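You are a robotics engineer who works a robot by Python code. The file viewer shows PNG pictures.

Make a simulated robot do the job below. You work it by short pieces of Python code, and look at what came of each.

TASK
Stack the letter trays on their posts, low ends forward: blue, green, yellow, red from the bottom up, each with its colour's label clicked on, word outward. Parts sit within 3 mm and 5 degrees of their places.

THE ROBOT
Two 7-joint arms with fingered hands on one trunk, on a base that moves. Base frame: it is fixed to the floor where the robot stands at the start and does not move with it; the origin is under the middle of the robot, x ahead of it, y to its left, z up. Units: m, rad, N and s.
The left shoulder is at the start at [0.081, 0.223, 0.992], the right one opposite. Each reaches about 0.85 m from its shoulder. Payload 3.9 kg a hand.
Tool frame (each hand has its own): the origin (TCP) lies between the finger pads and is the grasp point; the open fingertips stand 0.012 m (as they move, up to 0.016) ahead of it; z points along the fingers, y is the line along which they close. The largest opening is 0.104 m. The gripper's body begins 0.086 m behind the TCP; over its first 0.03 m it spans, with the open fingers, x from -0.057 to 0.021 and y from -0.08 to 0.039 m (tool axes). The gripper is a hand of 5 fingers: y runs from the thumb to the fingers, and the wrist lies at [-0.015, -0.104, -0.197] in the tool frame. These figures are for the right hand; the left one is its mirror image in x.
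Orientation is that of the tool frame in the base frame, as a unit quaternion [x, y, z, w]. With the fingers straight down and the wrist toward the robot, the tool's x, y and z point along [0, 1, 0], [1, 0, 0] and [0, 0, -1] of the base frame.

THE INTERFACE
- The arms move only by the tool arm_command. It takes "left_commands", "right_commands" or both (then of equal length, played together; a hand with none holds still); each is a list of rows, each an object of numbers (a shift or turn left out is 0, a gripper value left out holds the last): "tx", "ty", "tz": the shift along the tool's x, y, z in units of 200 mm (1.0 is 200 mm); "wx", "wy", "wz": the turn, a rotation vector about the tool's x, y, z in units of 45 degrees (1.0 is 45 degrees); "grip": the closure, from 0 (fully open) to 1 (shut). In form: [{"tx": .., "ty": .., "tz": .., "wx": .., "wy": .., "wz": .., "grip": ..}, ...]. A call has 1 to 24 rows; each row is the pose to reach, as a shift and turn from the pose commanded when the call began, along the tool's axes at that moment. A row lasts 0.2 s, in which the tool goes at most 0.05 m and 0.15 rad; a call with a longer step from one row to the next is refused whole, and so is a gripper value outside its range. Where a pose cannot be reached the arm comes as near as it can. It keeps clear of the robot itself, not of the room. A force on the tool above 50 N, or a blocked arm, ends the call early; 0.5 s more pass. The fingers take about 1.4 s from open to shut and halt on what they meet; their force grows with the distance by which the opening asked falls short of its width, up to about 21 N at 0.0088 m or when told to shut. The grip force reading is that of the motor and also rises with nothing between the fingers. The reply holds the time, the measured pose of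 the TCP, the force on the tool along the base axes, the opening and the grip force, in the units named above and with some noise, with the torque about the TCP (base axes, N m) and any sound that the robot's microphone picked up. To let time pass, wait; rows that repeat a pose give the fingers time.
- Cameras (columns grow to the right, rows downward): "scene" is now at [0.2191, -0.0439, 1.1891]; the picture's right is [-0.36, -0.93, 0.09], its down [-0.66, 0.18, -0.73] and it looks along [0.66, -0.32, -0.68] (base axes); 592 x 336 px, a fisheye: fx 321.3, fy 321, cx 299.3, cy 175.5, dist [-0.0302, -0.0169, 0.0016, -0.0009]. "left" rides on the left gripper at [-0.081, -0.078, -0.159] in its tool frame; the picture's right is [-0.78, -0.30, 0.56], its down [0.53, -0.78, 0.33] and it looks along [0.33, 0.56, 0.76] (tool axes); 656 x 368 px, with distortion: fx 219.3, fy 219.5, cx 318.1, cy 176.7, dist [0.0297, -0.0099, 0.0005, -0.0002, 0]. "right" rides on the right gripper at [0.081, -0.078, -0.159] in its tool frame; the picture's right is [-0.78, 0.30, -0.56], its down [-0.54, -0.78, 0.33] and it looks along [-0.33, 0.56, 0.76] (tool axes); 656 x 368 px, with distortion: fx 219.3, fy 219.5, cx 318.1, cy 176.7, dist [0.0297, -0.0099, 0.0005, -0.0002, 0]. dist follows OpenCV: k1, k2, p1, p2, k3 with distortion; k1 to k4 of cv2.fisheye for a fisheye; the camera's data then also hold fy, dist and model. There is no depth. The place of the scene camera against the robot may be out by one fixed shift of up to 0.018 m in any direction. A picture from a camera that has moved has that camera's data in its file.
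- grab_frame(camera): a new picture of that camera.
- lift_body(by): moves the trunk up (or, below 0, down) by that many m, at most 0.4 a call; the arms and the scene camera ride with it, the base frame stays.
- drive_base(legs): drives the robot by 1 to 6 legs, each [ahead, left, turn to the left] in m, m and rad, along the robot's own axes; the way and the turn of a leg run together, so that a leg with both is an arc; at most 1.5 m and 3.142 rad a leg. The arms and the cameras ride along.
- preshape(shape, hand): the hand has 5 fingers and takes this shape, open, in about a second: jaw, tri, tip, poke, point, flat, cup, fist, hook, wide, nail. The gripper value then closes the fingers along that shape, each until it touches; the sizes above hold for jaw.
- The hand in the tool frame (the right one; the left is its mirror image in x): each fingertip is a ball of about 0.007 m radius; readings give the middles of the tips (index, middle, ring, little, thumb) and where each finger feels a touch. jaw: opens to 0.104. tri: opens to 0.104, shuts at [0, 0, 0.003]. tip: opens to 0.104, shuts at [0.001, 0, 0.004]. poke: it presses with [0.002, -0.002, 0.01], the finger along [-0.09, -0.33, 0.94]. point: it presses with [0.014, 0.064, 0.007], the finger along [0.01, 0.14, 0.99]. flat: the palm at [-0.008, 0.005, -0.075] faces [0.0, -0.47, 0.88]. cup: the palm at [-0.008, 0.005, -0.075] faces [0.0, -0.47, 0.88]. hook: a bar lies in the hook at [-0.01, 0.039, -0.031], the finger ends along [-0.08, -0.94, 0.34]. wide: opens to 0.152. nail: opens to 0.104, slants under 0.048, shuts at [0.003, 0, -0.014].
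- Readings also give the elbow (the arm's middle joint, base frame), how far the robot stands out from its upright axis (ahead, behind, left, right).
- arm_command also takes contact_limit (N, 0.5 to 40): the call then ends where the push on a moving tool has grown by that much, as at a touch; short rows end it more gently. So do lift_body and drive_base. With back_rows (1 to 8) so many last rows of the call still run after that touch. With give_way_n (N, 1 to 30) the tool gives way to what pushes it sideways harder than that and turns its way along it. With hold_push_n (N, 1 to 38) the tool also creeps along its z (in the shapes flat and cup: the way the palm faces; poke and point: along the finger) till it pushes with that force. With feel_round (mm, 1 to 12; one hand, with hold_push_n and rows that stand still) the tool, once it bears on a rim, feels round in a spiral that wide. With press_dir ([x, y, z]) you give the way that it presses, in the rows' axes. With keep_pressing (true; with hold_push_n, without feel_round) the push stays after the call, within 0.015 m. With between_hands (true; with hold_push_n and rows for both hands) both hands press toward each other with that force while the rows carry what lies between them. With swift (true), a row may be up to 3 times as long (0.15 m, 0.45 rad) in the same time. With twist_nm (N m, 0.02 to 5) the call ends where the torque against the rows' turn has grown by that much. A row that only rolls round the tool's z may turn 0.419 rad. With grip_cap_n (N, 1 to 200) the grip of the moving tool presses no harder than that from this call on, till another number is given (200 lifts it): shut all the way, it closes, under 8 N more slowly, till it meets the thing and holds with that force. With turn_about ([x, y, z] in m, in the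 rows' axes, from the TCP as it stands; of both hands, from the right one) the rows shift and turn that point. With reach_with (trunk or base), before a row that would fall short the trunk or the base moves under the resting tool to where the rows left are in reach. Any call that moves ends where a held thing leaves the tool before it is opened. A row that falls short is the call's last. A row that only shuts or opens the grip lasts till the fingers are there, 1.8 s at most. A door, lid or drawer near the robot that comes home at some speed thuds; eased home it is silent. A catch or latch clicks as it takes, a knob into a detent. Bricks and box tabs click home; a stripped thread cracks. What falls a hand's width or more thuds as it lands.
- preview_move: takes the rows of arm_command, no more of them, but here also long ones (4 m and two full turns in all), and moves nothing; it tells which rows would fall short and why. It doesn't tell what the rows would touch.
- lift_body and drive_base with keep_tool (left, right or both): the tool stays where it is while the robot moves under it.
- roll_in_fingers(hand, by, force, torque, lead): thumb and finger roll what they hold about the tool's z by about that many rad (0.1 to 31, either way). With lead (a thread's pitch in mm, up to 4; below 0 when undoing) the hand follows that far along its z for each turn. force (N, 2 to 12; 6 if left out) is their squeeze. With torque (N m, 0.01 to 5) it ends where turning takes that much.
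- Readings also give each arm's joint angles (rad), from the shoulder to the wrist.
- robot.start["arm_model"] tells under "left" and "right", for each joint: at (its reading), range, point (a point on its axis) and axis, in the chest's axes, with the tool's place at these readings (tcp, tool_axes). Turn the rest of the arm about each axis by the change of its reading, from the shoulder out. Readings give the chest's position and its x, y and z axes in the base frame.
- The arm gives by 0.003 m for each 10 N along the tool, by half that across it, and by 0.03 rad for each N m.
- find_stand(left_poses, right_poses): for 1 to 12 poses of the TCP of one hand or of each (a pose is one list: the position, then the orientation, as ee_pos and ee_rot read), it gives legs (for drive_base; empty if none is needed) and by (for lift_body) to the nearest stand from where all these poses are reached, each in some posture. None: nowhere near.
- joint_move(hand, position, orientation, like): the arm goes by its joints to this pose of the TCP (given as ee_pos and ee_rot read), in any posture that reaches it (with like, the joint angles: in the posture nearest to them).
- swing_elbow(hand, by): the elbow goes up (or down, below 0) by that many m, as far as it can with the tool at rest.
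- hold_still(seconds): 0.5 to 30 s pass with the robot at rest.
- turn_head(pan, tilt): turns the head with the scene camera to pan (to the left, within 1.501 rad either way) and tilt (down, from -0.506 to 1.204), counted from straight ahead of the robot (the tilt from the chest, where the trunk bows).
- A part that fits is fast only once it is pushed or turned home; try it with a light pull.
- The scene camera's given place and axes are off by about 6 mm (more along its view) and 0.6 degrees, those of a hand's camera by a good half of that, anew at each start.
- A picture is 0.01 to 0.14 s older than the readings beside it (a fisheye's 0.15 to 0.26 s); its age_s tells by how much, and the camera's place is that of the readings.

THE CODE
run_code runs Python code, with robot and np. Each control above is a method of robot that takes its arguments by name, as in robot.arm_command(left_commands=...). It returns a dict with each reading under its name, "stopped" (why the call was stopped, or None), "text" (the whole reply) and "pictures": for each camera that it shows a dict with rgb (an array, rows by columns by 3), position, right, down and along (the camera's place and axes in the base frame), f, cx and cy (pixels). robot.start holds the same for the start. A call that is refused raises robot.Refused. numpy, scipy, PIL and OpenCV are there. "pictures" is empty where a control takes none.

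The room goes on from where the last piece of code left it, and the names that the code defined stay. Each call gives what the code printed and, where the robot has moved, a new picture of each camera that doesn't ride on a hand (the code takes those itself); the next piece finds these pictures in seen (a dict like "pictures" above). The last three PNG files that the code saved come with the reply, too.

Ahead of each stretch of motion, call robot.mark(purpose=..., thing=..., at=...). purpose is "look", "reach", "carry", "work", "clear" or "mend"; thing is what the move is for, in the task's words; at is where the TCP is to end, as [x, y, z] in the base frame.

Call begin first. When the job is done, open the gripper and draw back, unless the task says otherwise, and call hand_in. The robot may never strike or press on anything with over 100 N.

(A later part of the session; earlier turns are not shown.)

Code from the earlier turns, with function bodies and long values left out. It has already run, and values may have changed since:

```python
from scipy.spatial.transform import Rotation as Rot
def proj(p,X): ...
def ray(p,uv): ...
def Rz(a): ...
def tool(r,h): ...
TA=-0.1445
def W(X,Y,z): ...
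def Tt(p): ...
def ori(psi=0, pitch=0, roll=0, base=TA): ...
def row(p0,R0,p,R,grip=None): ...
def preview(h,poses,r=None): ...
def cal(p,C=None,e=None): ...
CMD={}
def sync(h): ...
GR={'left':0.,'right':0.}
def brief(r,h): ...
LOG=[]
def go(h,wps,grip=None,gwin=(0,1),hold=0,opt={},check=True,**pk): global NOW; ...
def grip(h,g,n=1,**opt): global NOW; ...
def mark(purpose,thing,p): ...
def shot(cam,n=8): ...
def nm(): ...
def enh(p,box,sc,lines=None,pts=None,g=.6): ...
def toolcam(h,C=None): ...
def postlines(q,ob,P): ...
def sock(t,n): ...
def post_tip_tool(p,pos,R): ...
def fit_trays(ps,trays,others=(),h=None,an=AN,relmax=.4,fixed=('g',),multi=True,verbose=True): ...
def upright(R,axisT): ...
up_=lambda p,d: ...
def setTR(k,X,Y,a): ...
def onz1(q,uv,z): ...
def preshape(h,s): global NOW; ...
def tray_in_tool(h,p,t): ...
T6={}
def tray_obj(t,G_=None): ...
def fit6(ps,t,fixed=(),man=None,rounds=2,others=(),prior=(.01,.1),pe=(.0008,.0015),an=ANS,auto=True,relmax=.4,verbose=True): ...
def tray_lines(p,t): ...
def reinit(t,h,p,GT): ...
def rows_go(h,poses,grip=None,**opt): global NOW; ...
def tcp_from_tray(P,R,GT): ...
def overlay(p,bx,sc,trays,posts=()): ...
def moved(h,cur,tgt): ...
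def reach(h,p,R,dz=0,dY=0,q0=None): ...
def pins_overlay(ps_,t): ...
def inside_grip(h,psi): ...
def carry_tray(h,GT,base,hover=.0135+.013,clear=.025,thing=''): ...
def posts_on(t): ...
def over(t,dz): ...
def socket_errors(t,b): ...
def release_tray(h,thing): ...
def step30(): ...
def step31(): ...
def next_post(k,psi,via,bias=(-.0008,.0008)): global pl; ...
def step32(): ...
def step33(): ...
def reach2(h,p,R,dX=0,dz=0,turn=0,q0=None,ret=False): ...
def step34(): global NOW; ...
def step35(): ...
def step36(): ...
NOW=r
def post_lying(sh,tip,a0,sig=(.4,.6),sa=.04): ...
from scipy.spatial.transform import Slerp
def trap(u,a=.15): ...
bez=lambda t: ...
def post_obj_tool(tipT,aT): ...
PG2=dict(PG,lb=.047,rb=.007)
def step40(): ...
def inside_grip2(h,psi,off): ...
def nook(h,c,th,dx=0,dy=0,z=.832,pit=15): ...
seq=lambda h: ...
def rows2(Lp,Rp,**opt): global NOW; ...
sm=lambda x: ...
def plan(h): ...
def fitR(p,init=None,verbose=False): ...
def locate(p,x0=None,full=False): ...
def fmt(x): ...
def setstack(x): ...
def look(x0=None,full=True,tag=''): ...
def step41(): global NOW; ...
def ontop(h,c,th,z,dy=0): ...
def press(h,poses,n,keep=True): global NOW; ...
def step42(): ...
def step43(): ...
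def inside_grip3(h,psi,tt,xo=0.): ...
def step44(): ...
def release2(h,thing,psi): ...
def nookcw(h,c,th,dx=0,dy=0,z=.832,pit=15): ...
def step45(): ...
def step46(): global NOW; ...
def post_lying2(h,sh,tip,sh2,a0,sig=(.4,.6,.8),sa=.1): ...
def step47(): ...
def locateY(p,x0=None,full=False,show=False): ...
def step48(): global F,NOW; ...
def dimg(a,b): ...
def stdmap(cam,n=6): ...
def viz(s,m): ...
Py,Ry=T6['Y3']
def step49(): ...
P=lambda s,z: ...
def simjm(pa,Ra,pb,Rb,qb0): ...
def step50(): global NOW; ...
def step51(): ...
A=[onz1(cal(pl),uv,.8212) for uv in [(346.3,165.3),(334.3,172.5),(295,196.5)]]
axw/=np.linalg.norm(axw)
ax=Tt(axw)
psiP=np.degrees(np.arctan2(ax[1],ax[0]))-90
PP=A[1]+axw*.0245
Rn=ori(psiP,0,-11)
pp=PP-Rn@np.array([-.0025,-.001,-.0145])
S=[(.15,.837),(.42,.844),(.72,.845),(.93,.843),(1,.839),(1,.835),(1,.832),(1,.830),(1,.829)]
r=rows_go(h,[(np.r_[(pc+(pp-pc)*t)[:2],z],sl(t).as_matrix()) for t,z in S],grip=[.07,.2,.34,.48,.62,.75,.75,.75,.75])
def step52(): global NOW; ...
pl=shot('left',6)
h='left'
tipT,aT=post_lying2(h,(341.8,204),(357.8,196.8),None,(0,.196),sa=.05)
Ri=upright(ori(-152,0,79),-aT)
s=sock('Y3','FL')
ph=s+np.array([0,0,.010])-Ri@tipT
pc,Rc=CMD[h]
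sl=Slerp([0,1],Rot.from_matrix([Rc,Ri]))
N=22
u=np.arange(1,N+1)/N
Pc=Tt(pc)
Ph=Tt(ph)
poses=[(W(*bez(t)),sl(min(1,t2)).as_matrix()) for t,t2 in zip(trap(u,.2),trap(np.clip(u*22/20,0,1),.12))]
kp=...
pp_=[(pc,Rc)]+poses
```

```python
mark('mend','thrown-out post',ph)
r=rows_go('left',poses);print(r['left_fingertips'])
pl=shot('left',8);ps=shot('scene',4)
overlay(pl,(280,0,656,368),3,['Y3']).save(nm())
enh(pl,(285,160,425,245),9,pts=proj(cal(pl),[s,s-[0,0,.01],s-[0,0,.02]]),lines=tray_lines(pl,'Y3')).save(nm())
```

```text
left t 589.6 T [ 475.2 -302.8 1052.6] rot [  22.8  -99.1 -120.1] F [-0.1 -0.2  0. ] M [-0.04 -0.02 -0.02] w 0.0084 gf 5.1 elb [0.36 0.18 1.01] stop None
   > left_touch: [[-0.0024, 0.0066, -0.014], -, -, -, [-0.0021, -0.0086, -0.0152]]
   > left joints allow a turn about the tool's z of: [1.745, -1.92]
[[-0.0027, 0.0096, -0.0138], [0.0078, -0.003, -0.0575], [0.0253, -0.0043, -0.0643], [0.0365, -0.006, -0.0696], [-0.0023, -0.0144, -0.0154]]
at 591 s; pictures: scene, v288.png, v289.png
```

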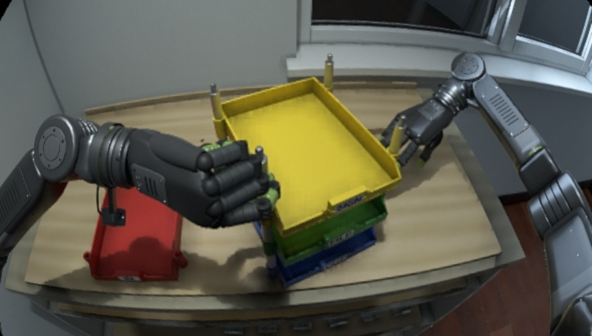

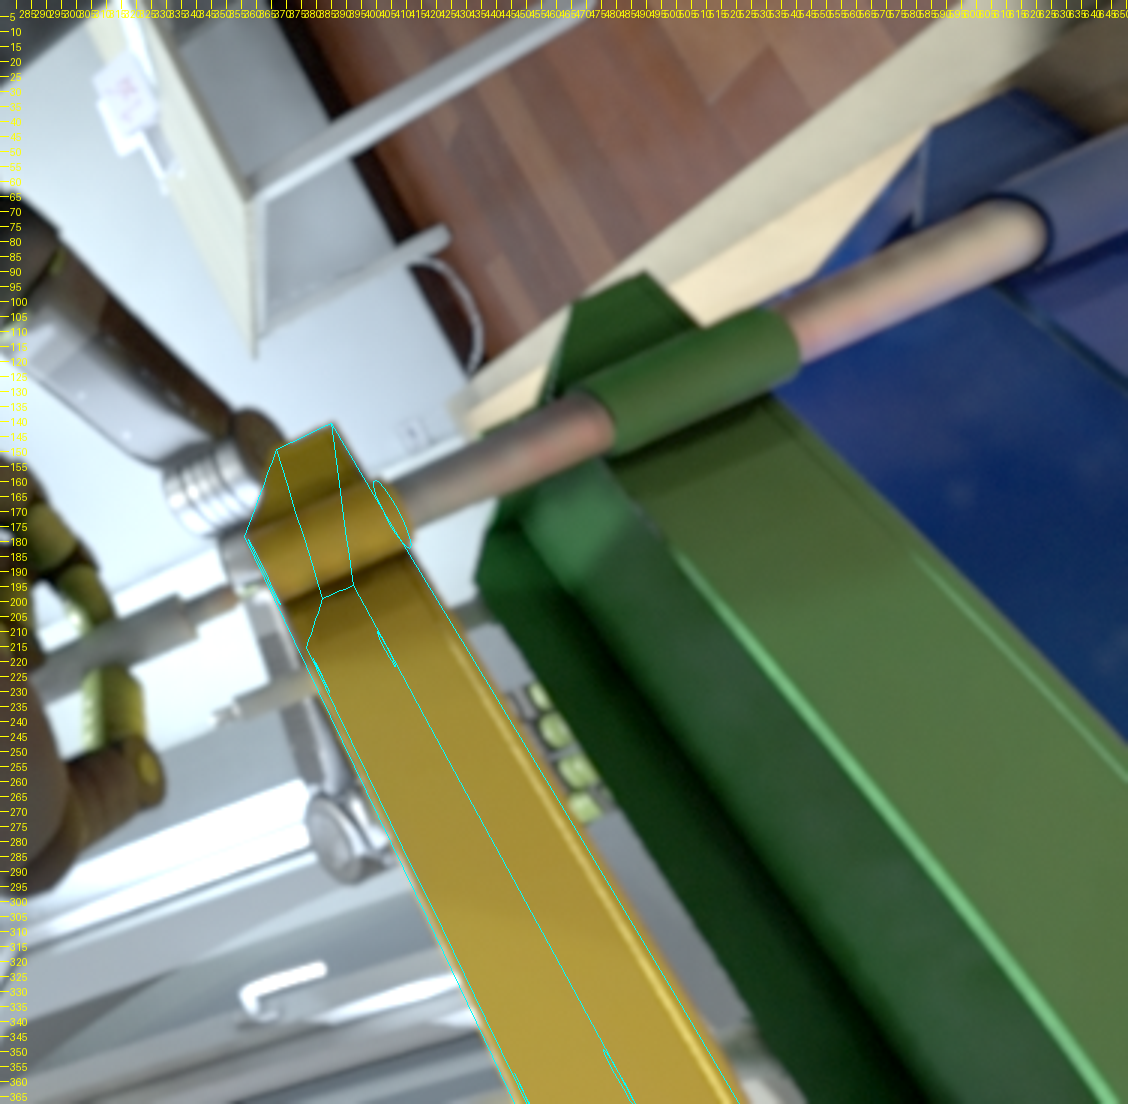

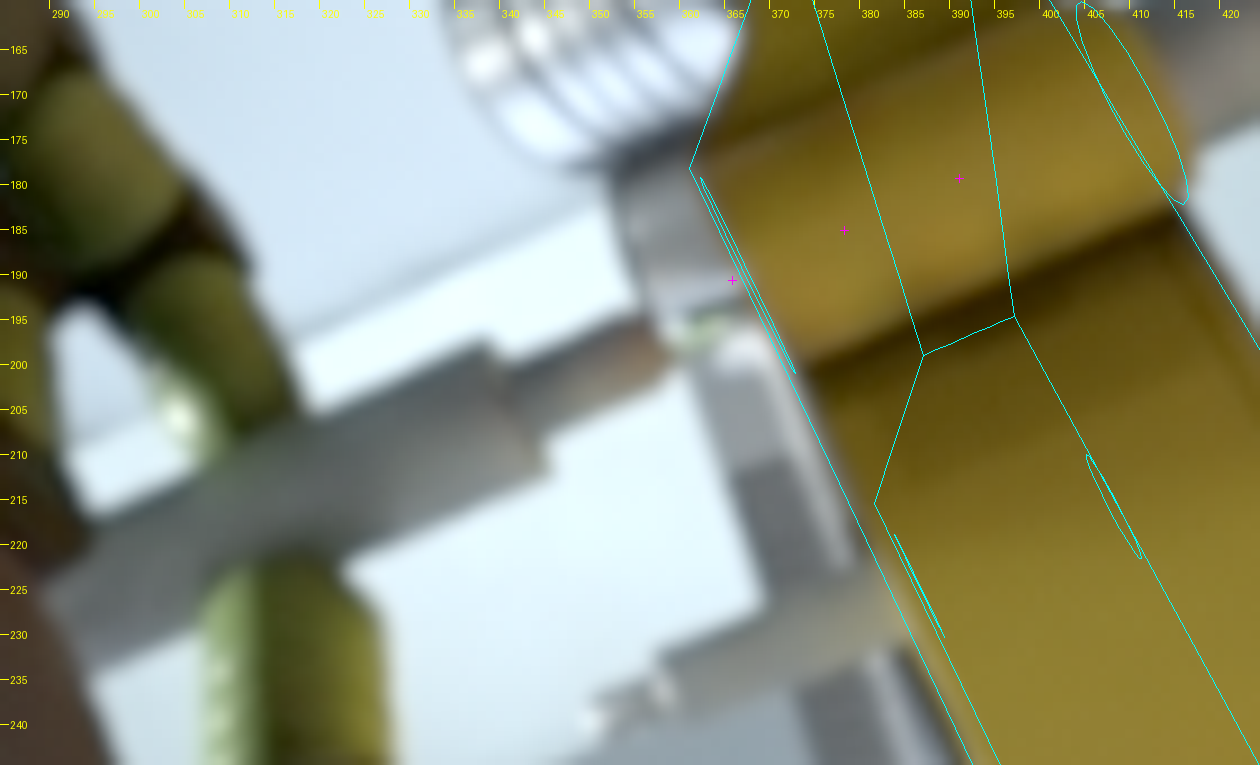

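```python
h='left';tc=toolcam(h)
tipT2,aT2=post_lying2(h,(342,204.8),(357.7,198),None,(0,.196),sa=.1)
s0=sock('Y3','FL');s_t0=post_tip_tool(pl,s0,np.eye(3))[0];uv0=np.array(proj(tc,s_t0)).reshape(2);print(uv0)
d_=np.array(ray(tc,uv0+np.array([.5,-1.1]))).reshape(3);d_/=np.linalg.norm(d_);s_t=tc['position']+d_*np.linalg.norm(s_t0-tc['position'])
pc,Rc=CMD[h];Rm=tool(NOW,h)[1];d=Rm@(s_t-tipT2);print('socket - tip',Tt(d)*1000,'lean',np.degrees(Tt(Rm@aT2)))
tipw=Rm@tipT2;dR=Rot.from_rotvec(.8*np.cross(Rm@aT2,[0,0,-1.])).as_matrix();Rn=dR@Rc
p1=pc+tipw-dR@tipw+d+np.array([0,0,.003])
mark('mend','thrown-out post',up_(p1,-.0165))
r=go(h,[(p1,Rn)],step=.004)
pl=shot('left',6)
enh(pl,(285,160,425,245),9,lines=postlines(tc,post_obj_tool(tipT2,aT2),PG2)).save(nm())
```

```text
shoulder [-26.1  -2.6  -9.6] tip [-39.3  -3.3  -6.9] axis [-0.978 -0.057  0.201] pinch to shoulder 24.4 res [-0.4 -0.1  0.6 -0.1 -0.1  0.3 -0.2 -0.6  0.2]
[367.514  189.9519]
socket - tip [-3.0868 -0.1412 -9.669 ] lean [  1.4444   0.5253 -57.2752]
left t 592.5 T [ 472.3 -302.5 1046.7] rot [  21.7  -98.7 -119.9] F [-0.5 -0.4  0.2] M [-0.03  0.01  0.03] w 0.0084 gf 4.3 elb [0.35 0.18 1.  ] stop None
   > left_touch: [[-0.0024, 0.0064, -0.014], -, -, -, [-0.0022, -0.0082, -0.0153]]
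   > left joints allow a turn about the tool's z of: [1.745, -1.92]
at 593 s; pictures: scene, v290.png
```

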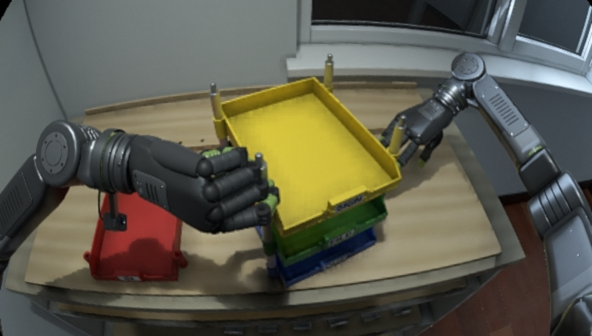

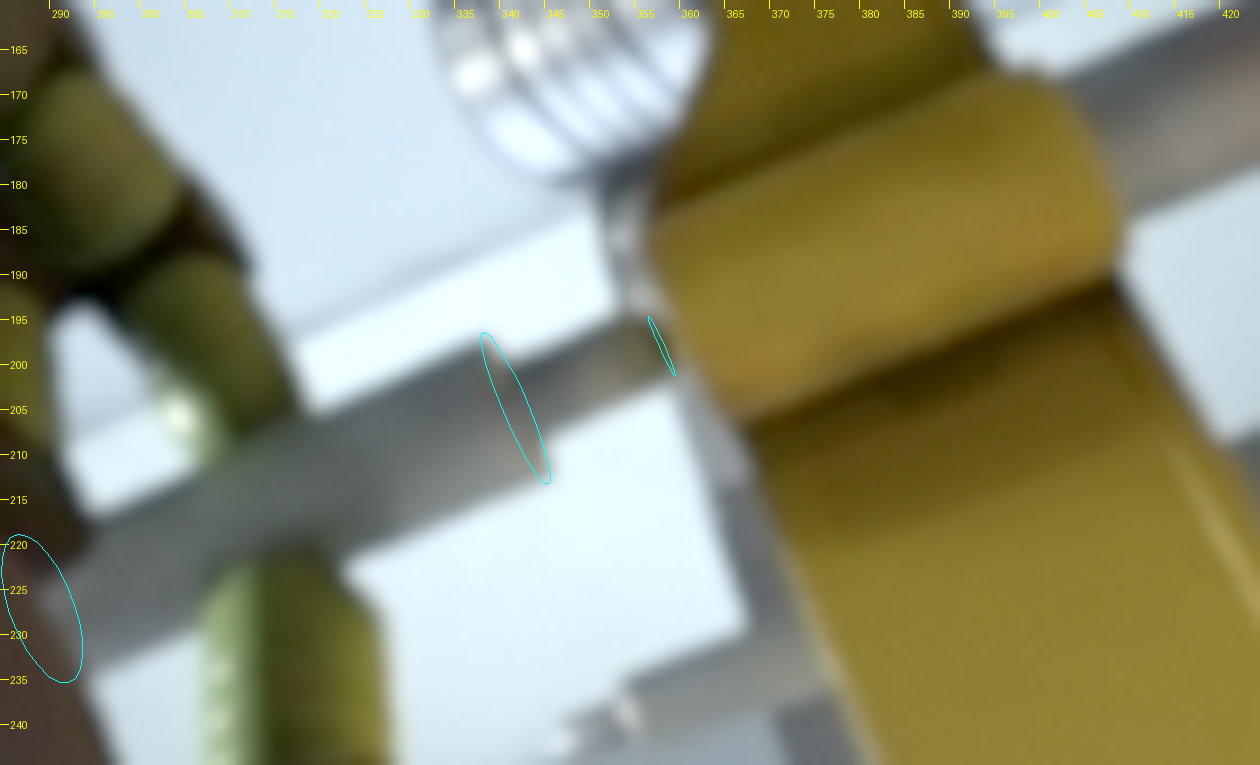

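```python
pc,Rc=CMD[h];z0=tool(NOW,h)[0][2]
r=go(h,[(up_(pc,-.0195)+W(-.0004,0,0),Rc)],step=.003,opt=dict(contact_limit=2.5))
print('sank',(z0-tool(r,h)[0][2])*1000)
pl=shot('left',4)
enh(pl,(285,160,425,245),9,lines=postlines(tc,post_obj_tool(tipT2,aT2),PG2)).save(nm())
```

```text
left t 597.8 T [ 471.8 -303.  1030.8] rot [  21.7  -98.5 -120. ] F [1.1 0.1 1.2] M [0.03 0.01 0.01] w 0.0085 gf 5.3 elb [0.35 0.18 1.  ] stop stopped in row 9 (left hand): the force on the tool changed by as much as was asked; the commanded pose now lies on the row's line, as far along as the tool got
   > left_touch: [[-0.0034, 0.0056, -0.014], -, -, -, [-0.0018, -0.0088, -0.0146]]
   > left joints allow a turn about the tool's z of: [1.745, -1.92]
   > stopped in row 9 (left hand): the force on the tool changed by as much as was asked; the commanded pose now lies on the row's line, as far along as the tool got
sank 15.900000000000025
at 598 s; pictures: scene, v291.png
```

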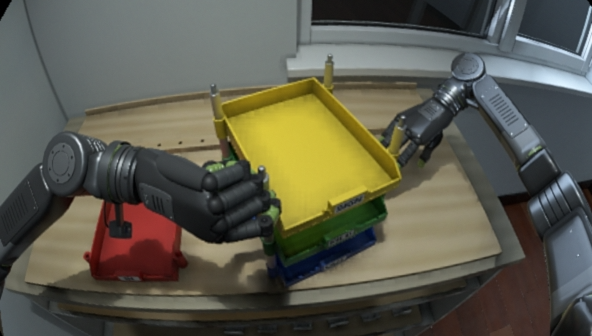

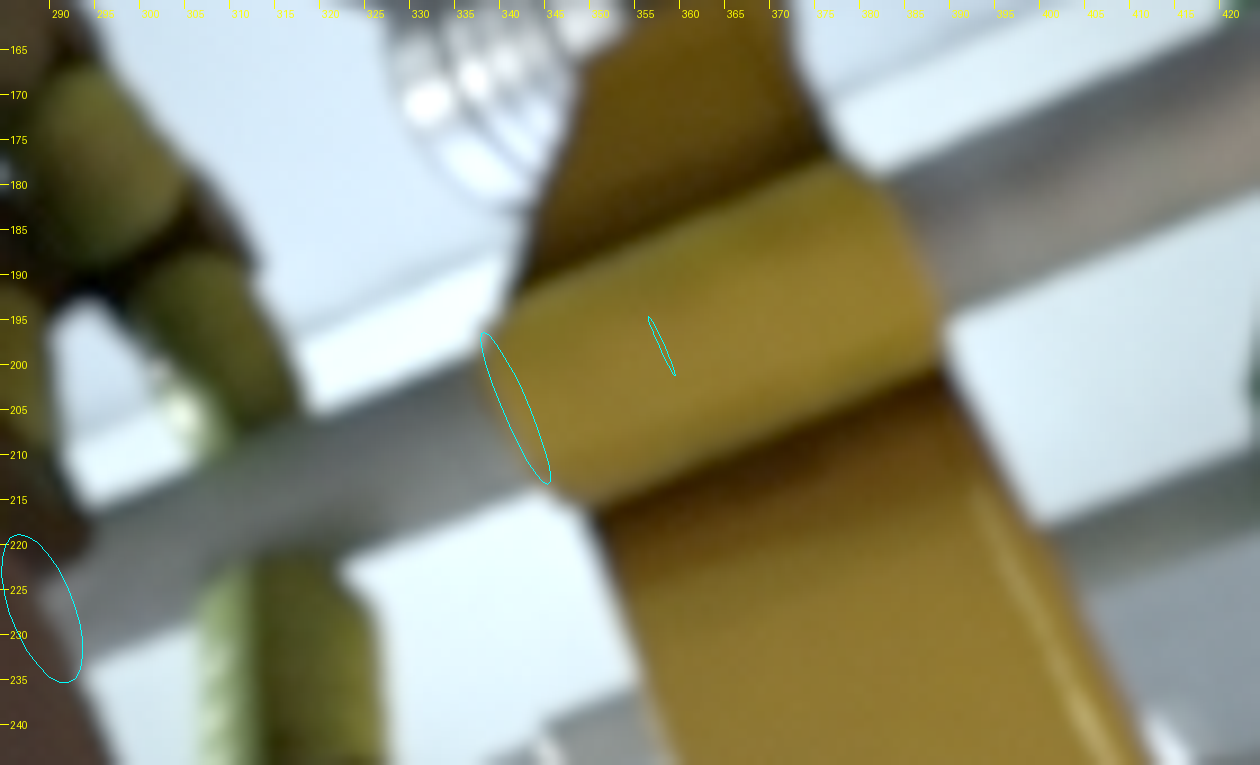

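```python
def step53():
    h='left';sync(h);pc,Rc=CMD[h];zt=Rc[:,2]
    hov=W(.5766,-.0445,.915);Rh=ori(-93.5);sl=Slerp([0,1],Rot.from_matrix([Rc,Rh]))
    wps=[(pc-zt*.045,Rc),(W(.505,-.18,1.035),sl(.3).as_matrix()),(W(.565,-.07,.985),sl(.8).as_matrix()),(hov,Rh)]
    pv_=preview(h,wps)['text'];print(pv_[:200])
    if 'every row is in reach' not in pv_: return
    mark('clear','post in the yellow tray',pc-zt*.045)
    r=grip(h,.70,1);sync(h)
    mark('reach','red tray',np.r_[hov[:2],.823])
    r=go(h,wps,step=.035,opt=dict(grip_cap_n=200))
    if r['stopped'] is None: preshape(h,'wide')
step53()
pl=shot('left',4);F=[shot('scene',1) for i in range(2)]
print('diff',float(np.abs(F[0]['rgb'][40:290,200:430].astype(float)-F[1]['rgb'][40:290,200:430]).mean()),NOW['left_joint angles'])
setTR('r5',576.6,-46,.5);fit_trays([pl],['r5'],fixed=())
tt,tRt=tray_in_tool('left',pl,'r5');print(tt*1000,Rot.from_matrix(tRt).as_euler('xyz',degrees=True))
overlay(pl,(240,80,580,368),3,['r5']).save(nm())
```

```text
every row is in reach
left fingertips at the last pose, as now bent (base frame): [[0.558, -0.136, 0.927], [0.572, -0.125, 0.97], [0.589, -0.127, 0.977], [0.601, -0.128, 0.982], [0.564, -0.114, 0.928]
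left t 602.1 T [ 471.6 -303.3 1030.6] rot [  21.7  -98.7 -119.9] F [0.5 0.2 0.4] M [ 0.01  0.02 -0.02] w 0.0308 gf 0.0 elb [0.35 0.18 1.  ] stop None
   > left_mean force: [0.14, 0.2, 0.39]
   > right_mean force: [-0.09, 0.21, -0.1]
   > left joints allow a turn about the tool's z of: [1.745, -1.92]
   tips [[-0.0026, 0.0232, -0.0138], [0.008, -0.0034, -0.0484], [0.0241, -0.0068, -0.0554], [0.0372, -0.006, -0.0635], [-0.0023, -0.0245, -0.0151]]
left t 606.4 T [575.  -43.4 912.9] rot [ -0.2   0.2 -93.3] F [ 0.2  0.2 -0.3] M [-0.02  0.01  0.  ] w 0.0309 gf 0.1 elb [0.33 0.21 1.08] stop None
   > left joints allow a turn about the tool's z of: [2.269, -3.491]
left t 607.4 T [575.4 -43.7 912.8] rot [ -0.1   0.1 -93.3] F [-0.5  0.   1.5] M [-0.02  0.05  0.01] w 0.1484 gf 0.0 elb [0.33 0.21 1.08] stop None
[[-0.0057, 0.0806, -0.0144], [0.0114, 0.0804, -0.0118], [0.0295, 0.0739, -0.0123], [0.0482, 0.0692, -0.0277], [0.0004, -0.0824, -0.0129]]
diff 0.8754376811594203 [1.407, 1.047, -1.241, 1.67, 2.016, -1.36, -1.061]
r5 [574.9 -43.6] 0.69
left 3 [-0.8 -0.4 -2.6  0.4 -0.3 -0.1]
rms 0.93
[  1.4993  -0.4311 100.036 ] [-179.8496    0.1233   -3.9906]
at 608 s; pictures: scene, v292.png
```

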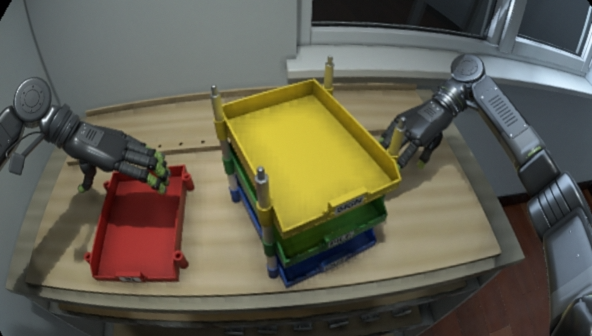

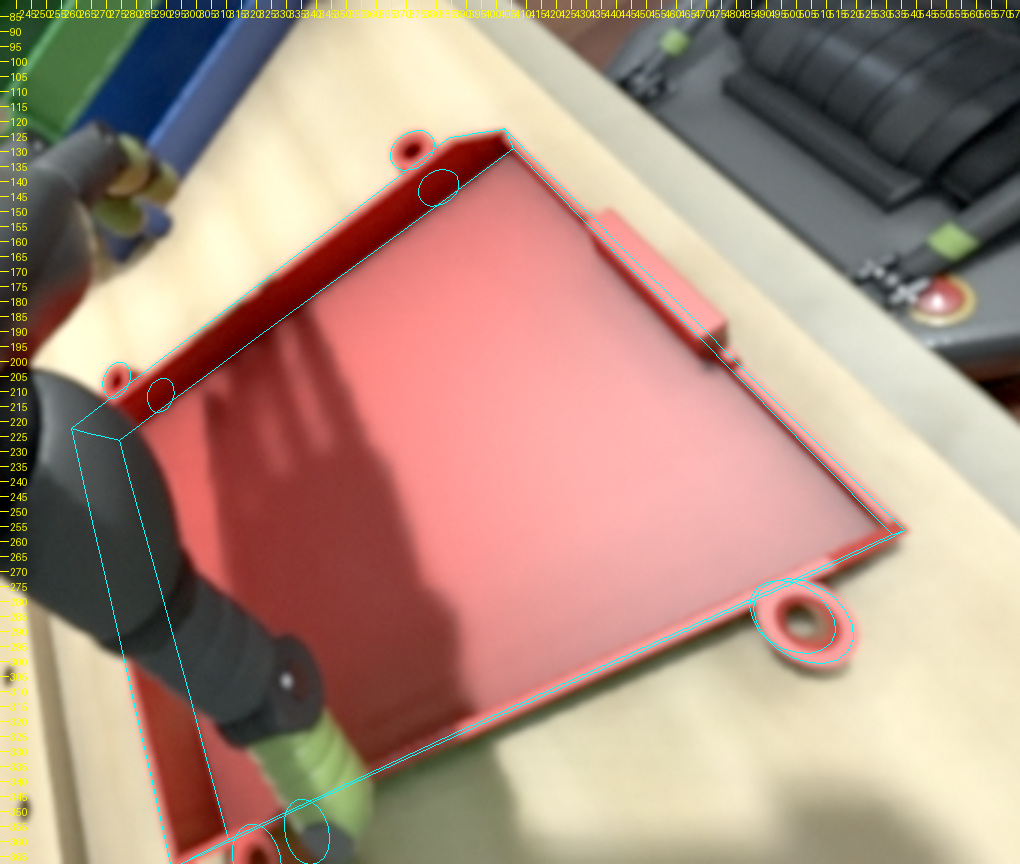

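```python
T6['R']=(tray_obj('r5')['p'],tray_obj('r5')['R'])
fit6([pl],'R',fixed=(),others=[],rounds=2,man=[{'FL':(505.3,289)}])
RT=tray_in_tool('left',pl,'R');print(RT[0]*1000,Rot.from_matrix(RT[1]).as_euler('xyz',degrees=True))
pc,Rc=CMD['left'];p1=pc+Rc@np.array([RT[0][0],RT[0][1]-.0015,0]);p1[2]=pc[2]-RT[0][2]+.054
r=go('left',[(p1,Rc)],grip=.22,gwin=(0,.7),step=.012)
pl=shot('left',4);ps=shot('scene',4)
fit6([pl,ps],'R',fixed=(),others=[],rounds=2)
RT=tray_in_tool('left',pl,'R');print(RT[0]*1000,Rot.from_matrix(RT[1]).as_euler('xyz',degrees=True))
overlay(pl,(220,70,600,368),3,['R']).save(nm())
```

```text
R pos [575.5 -41.6 817.7] rpy [4.71 2.27 0.01] sd [1.  0.9 2.4] [0.7  0.86 0.21] rms 1.39
  left ['R:FR', 'R:flb', 'R:frb', 'R:FL'] [ 0. -0.  0.  0. -0. -0.]
[ 1.5933 -3.1857 93.8727] [-175.1688   -2.1516   -3.3155]
left t 611.9 T [577.1 -39.5 873.8] rot [ -0.1   0.1 -93.3] F [ 0.4 -0.4  0.3] M [ 0.    0.   -0.02] w 0.1227 gf 4.1 elb [0.33 0.21 1.06] stop None
   > left joints allow a turn about the tool's z of: [2.269, -3.491]
R pos [575.5 -43.1 813.7] rpy [-0.14 -0.03  0.83] sd [0.8 1.  1.1] [0.37 0.27 0.18] rms 0.25
  left ['R:FR', 'R:frb'] [-0.2  0.2  0.  -0.2 -0.1  0. ]
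  scene ['R:BR', 'R:FL', 'R:FR', 'R:brt', 'R:flb', 'R:frb'] [ 0.1  0.2 -0.2 -0.4  0.1 -0.2]
[-0.0025  2.6717 59.8823] [179.9643   0.1694  -4.0924]
at 613 s; pictures: scene, v293.png
```

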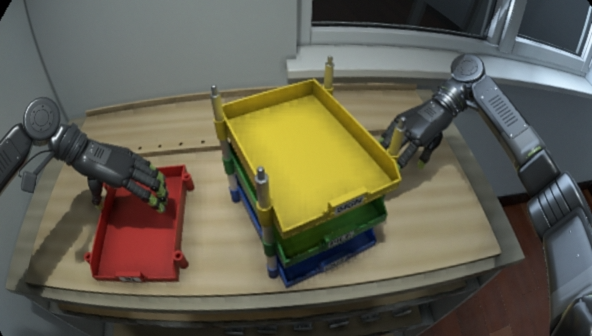

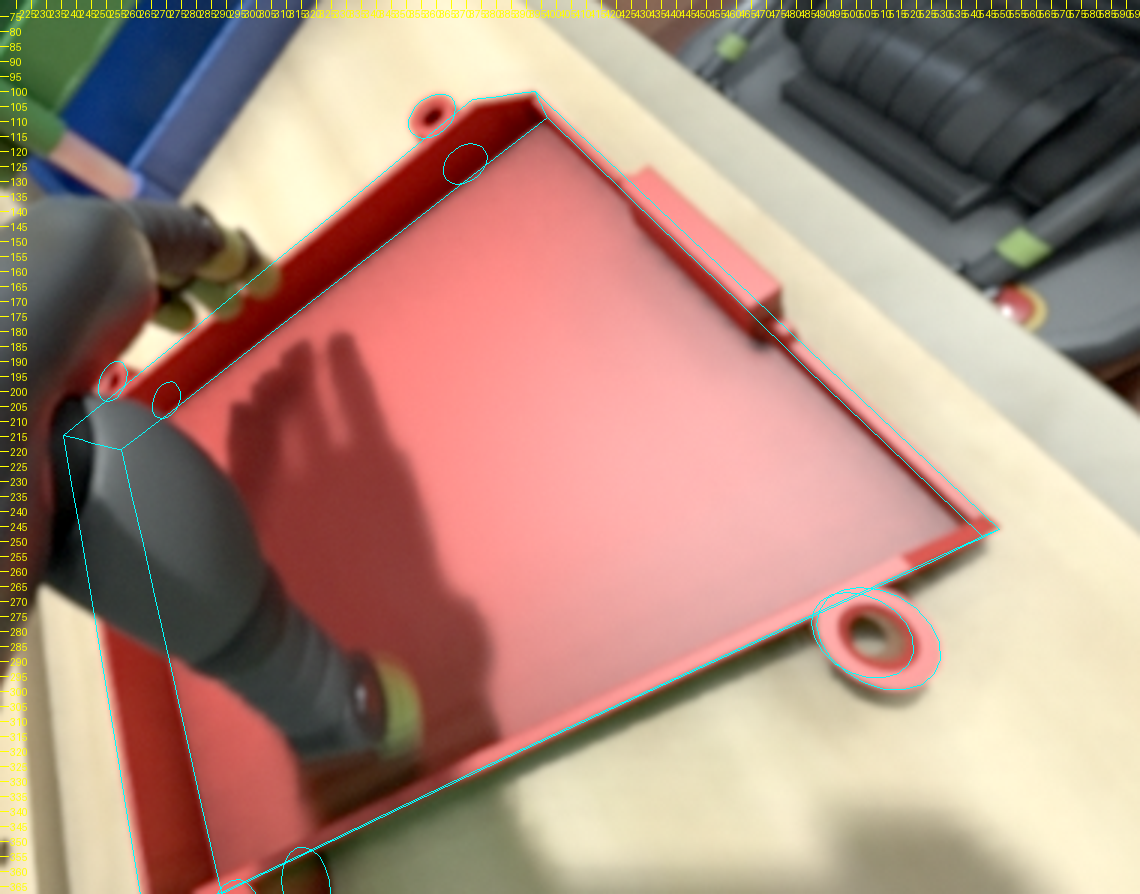

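```python
print(preview('left',[(W(.576,-.04,1.10),ori(-94,-3)),(W(.578,-.2,1.10),ori(-84,-3)),(W(.577,-.336,1.10),ori(-74,-3)),(W(.577,-.336,1.058),ori(-74,-3)),(W(.577,-.336,1.14),ori(-74,0))])['text'][:120])
mark('reach','red tray',W(.576,-.04,.822))
r=inside_grip3('left',-94.2,RT[0])
pl=shot('left',4);ps=shot('scene',4)
T6['R']=(T6['R'][0]+[0,0,.002],T6['R'][1]);fit6([pl,ps],'R',fixed=(),others=[],rounds=3)
RT=tray_in_tool('left',pl,'R');print(RT[0]*1000,Rot.from_matrix(RT[1]).as_euler('xyz',degrees=True))
fit6([ps],'Y3',fixed=(),others=posts_on('Y3'),rounds=2)
overlay(pl,(200,20,656,368),2,['R']).save(nm())
```

```text
every row is in reach
left fingertips at the last pose, as now bent (base frame): [[0.526, -0.481, 1.142], [0.543, -0.47
left t 617.8 T [577.7 -35.1 819.7] rot [  1.9   2.  -94.1] F [ 1.4 -0.2 -1.2] M [ 0.08  0.01 -0.03] w 0.1486 gf 0.1 elb [0.33 0.21 1.04] stop None
   > left_touch: [[-0.006, 0.0894, -0.014], [0.0105, 0.0881, -0.0268], [0.0305, 0.0872, -0.0178], -, [-0.0011, -0.0754, -0.0041]]
   > left joints allow a turn about the tool's z of: [2.269, -3.491]
[[-0.0062, 0.0819, -0.0139], [0.0093, 0.0752, -0.0095], [0.0263, 0.0801, -0.0148], [0.0462, 0.078, -0.0381], [0.0027, -0.066, -0.0036]]
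R pos [576.  -44.4 815.5] rpy [-0.98 -0.01 -0.14] sd [0.8 1.  1. ] [0.35 0.25 0.19] rms 0.20
  left ['R:FR', 'R:frb'] [ 0.1  0.2  0.1 -0.1  0.1 -0. ]
  scene ['R:BR', 'R:FL', 'R:FR', 'R:brt', 'R:flb', 'R:frb'] [ 0.2 -0.1 -0.2  0.1  0.1 -0. ]
[-0.6978  7.7394  4.8845] [176.5128   0.0084  -3.9389]
Y3 pos [ 578.6 -345.2  974.3] rpy [ 0.02 -0.04 21.08] sd [1.2 1.1 1.2] [0.27 0.26 0.19] rms 0.34
  scene ['Y3:BL', 'Y3:BR', 'Y3:FL', 'Y3:FR', 'Y3:brt', 'Y3:flb', 'Y3:frb'] [ 0. -0.  0.  0.  0.  0.]
at 619 s; pictures: scene, v294.png
```

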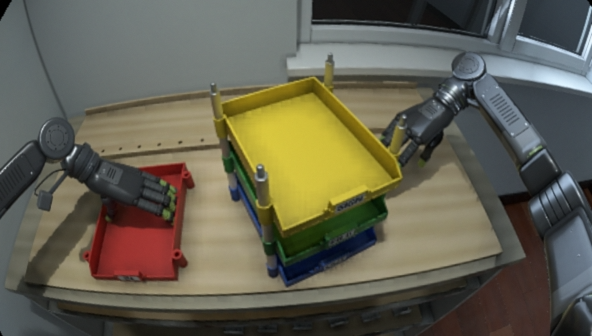

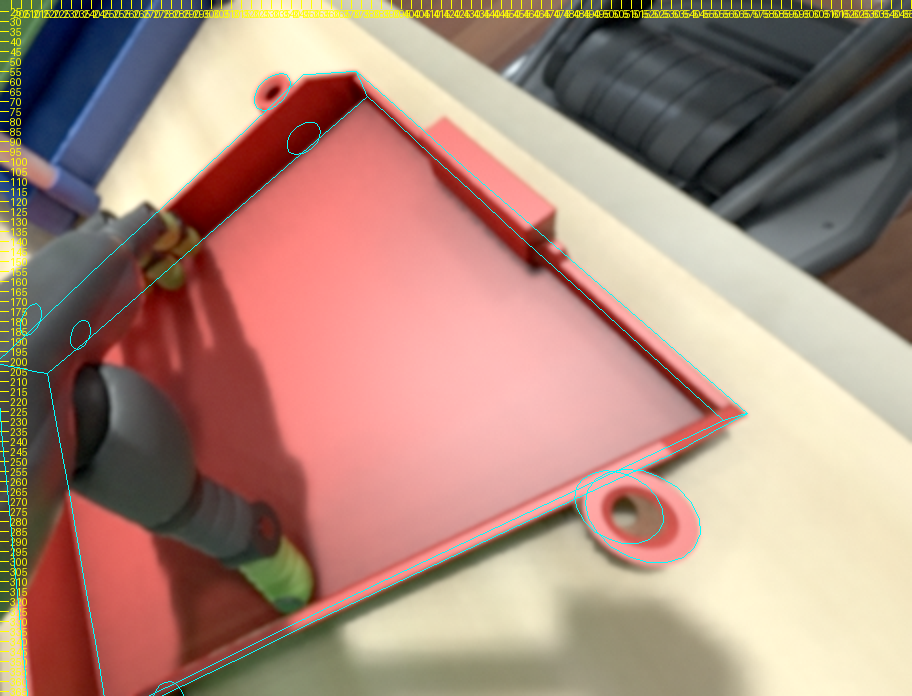

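```python
T6['Y3']=(W(.579,-.3454,.9743),Rz(TA+np.radians(20.9)))
def step54():
    h='left';pc,Rc=CMD[h];P0=pc+Rc@RT[0];R0=Rc@RT[1];P1,R1=over('Y3',.026);zt=over('Y3',.040)[0][2]
    G1=(RT[0]+np.array([0,.0025,.0005]),Rot.from_euler('x',-1.2,degrees=True).as_matrix()@RT[1]);sg=Slerp([0,1],Rot.from_matrix([RT[1],G1[1]]))
    sl=Slerp([0,1],Rot.from_matrix([R0,R1]));nz=13;ny=13;N=23;i=np.arange(1,N+1)
    Z=P0[2]+(zt-P0[2])*sm(i/nz)+(P1[2]-zt)*sm((i-(N-4))/4);s=sm((i-10)/ny)
    poses=[tcp_from_tray(np.r_[P0[:2]+(P1[:2]-P0[:2])*s[k],Z[k]],sl(sm((i[k]-6)/17)).as_matrix(),(RT[0]+(G1[0]-RT[0])*(k+1)/N,sg((k+1)/N).as_matrix())) for k in range(N)]
    print(Z.round(3),(s*.3).round(3))
    pv_=robot.preview_move(left_commands=[row(pc,Rc,*x) for x in poses])['text'];print(pv_[:100])
    if 'every row is in reach' not in pv_: return
    mark('carry','red tray onto the yellow tray posts',poses[-1][0]);r=rows_go(h,poses);print(r['left_fingertips']);return G1
G1=step54()
pl=shot('left',3);pr=shot('right',3);ps=shot('scene',3)
OTH=posts_on('Y3')
reinit('R','left',pl,G1);fit6([pl,pr,ps],'R',fixed=('Y3',),others=OTH,rounds=3)
socket_errors('R','Y3');RT=tray_in_tool('left',pl,'R');print(RT[0]*1000,Rot.from_matrix(RT[1]).as_euler('xyz',degrees=True))
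overlay(pl,(200,20,656,368),2,['R'],OTH).save(nm());overlay(pr,(440,0,656,180),5,['R'],OTH).save(nm());overlay(ps,(190,10,440,250),4,['R','Y3'],OTH).save(nm())
```

```text
[0.822 0.835 0.855 0.88  0.909 0.94  0.972 1.003 1.032 1.057 1.077 1.09  1.094 1.094 1.094 1.094 1.094 1.094 1.094 1.092 1.087 1.082 1.08 ] [0.    0.    0.    0.    0.    0.    0.    0.    0.    0.    0.005 0.019 0.041 0.068 0.099 0.133 0.167 0.201 0.232 0.259 0.281 0.295 0.3  ]
every row is in reach
left fingertips at the last pose, as now bent (base frame): [[0.53, -0.498, 1.
left t 626.2 T [ 578.2 -335.5 1085.4] rot [  2.6   4.4 -72.9] F [ 0.1 -1.3 -2.8] M [0.02 0.01 0.  ] w 0.1484 gf 0.0 elb [0.47 0.02 1.2 ] stop None
   > left_touch: [-, [0.0127, 0.0912, -0.0281], [0.032, 0.0896, -0.0213], -, [-0.0034, -0.0713, -0.0008]]
   > left joints allow a turn about the tool's z of: [1.396, -2.443]
[[-0.005, 0.0831, -0.0145], [0.0117, 0.0812, -0.0114], [0.0277, 0.0838, -0.0188], [0.0462, 0.078, -0.0381], [0.0008, -0.0607, -0.0021]]
R pos [ 580.2 -347.5 1079.3] rpy [-0.31  0.48 21.39] sd [0.6 0.4 0.7] [0.23 0.21 0.13] rms 0.46
  left ['R:FR', 'R:frb', 'Y3:BL'] [-0.8 -0.2 -0.4  0.2 -0.3 -0.3]
  right ['Y3:BR', 'Y3:brt'] [-0.2 -1.1  0.1  0.5 -0.1 -0.7]
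  scene ['R:BL', 'R:FL', 'R:FR', 'R:blt', 'R:flb', 'Y3:BL', 'Y3:FL', 'Y3:flb'] [-0.1 -0.   0.7  0.  -0.   0.2]
BL [ 0.2 -1.7 23.8] BR [ 1.7 -1.1 24.8] FL [ 0.8 -3.  25.3] FR [ 2.2 -2.4 26.3] 
[ 0.0003 12.021   4.6034] [174.8647  -0.2317  -4.4159]
at 628 s; pictures: scene, v295.png, v296.png, v297.png
```

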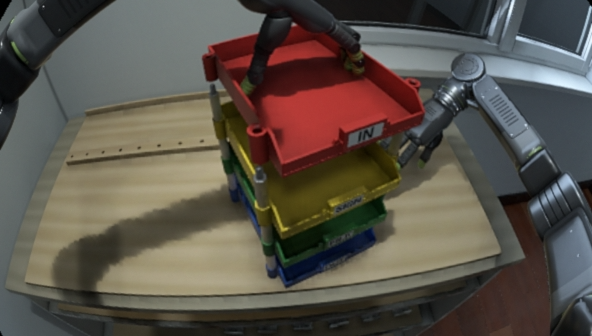

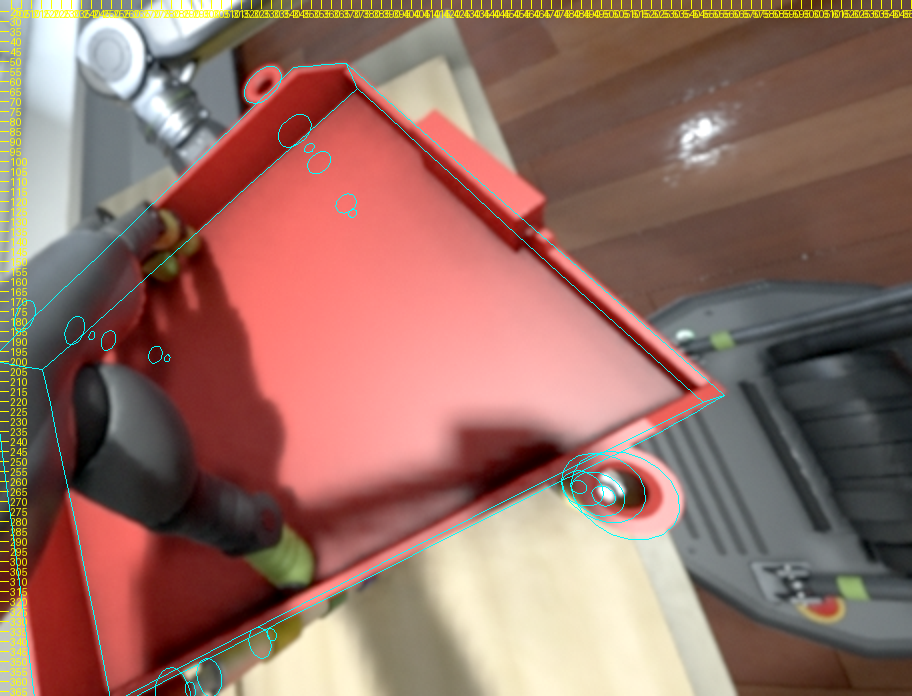

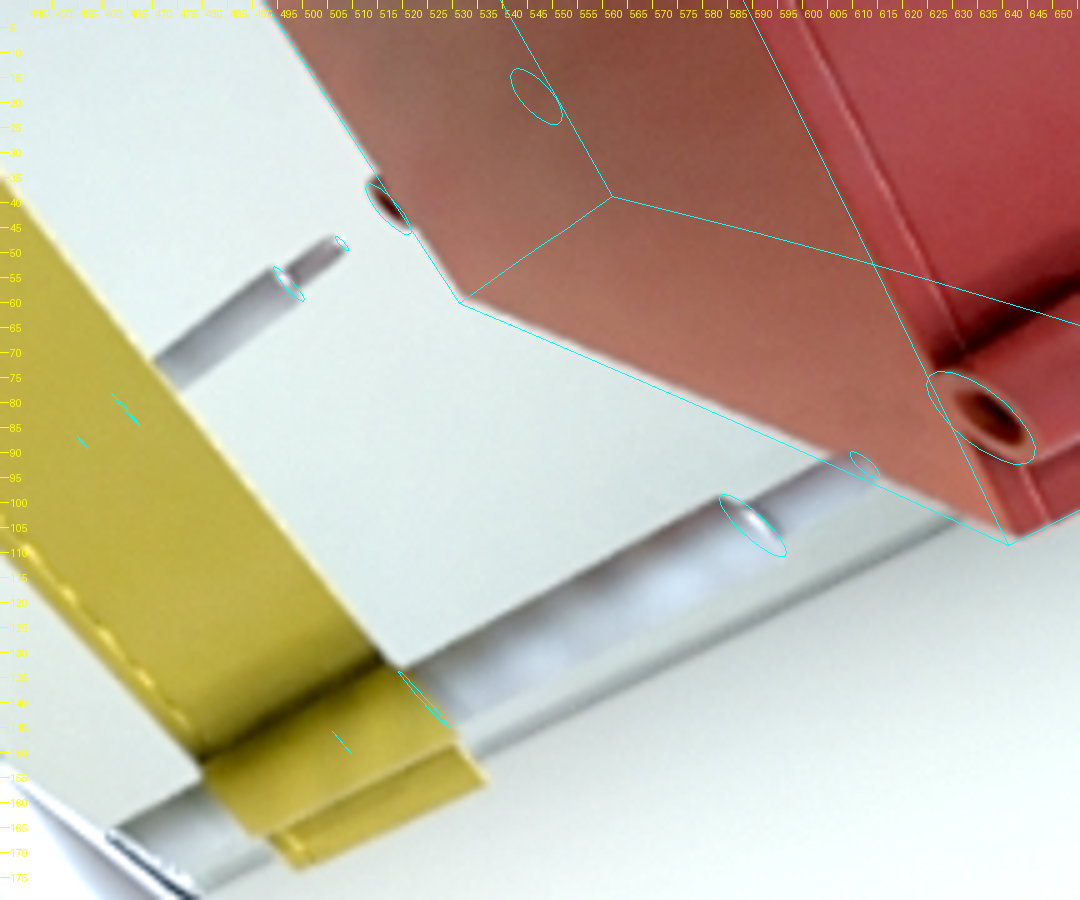

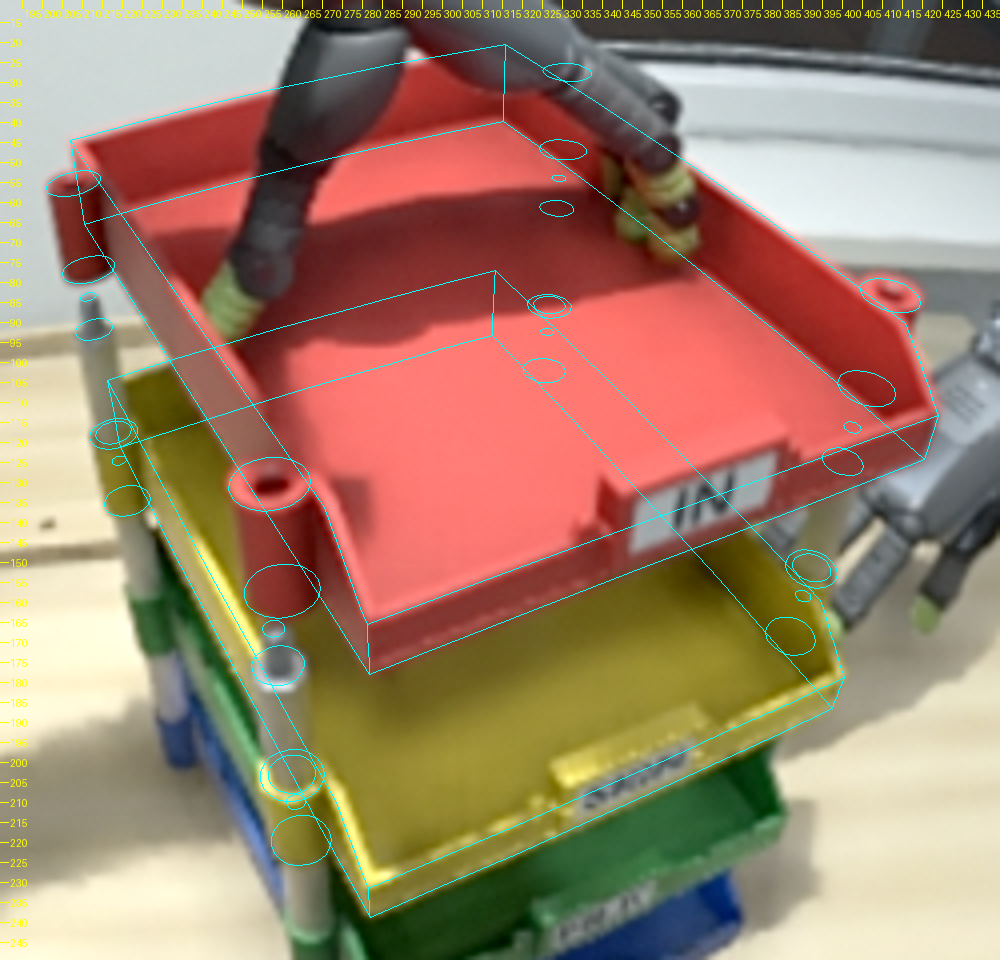

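```python
r=go('left',[moved('left',T6['R'],over('Y3',.017))],step=.004)
pl=shot('left',3);pr=shot('right',3);ps=shot('scene',3)
reinit('R','left',pl,RT);fit6([pl,pr,ps],'R',fixed=('Y3',),others=OTH,rounds=2)
socket_errors('R','Y3');RT=tray_in_tool('left',pl,'R');print(RT[0]*1000,Rot.from_matrix(RT[1]).as_euler('xyz',degrees=True))
overlay(pl,(465,225,555,305),10,['R'],OTH).save(nm());overlay(pr,(470,20,656,130),6,['R'],OTH).save(nm());overlay(ps,(195,40,300,220),6,['R'],OTH).save(nm())
```

```text
left t 630.7 T [ 575.9 -334.6 1076.5] rot [  2.9   4.1 -73.1] F [-0.7  0.5 -2.2] M [0.06 0.02 0.01] w 0.1484 gf 0.2 elb [0.47 0.03 1.19] stop None
   > left_touch: [-, [0.0118, 0.0909, -0.0295], [0.0321, 0.0905, -0.0199], -, [-0.0025, -0.0703, 0.0004]]
   > left joints allow a turn about the tool's z of: [1.396, -2.443]
R pos [ 580.4 -346.1 1071. ] rpy [-0.42  0.01 21.29] sd [0.7 0.4 0.7] [0.21 0.2  0.14] rms 0.48
  left ['R:FR', 'R:frb', 'Y3:BL'] [-0.6  0.9 -0.7 -0.9 -0.4  0.4]
  right ['Y3:BR', 'Y3:brt'] [-0.1 -1.   0.1  0.5 -0.  -0.6]
  scene ['R:BL', 'R:FL', 'R:FR', 'R:blt', 'R:flb', 'Y3:BL', 'Y3:FL', 'Y3:flb'] [-0.  -0.2  0.4 -0.   0.1 -0.2]
BL [ 0.6 -0.3 16. ] BR [ 1.8  0.1 17.4] FL [ 1.  -1.4 16.1] FR [ 2.2 -1.  17.4] 
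[-0.1226 12.1714  3.9729] [174.769   -0.2248  -4.3069]
at 632 s; pictures: scene, v298.png, v299.png, v300.png
```

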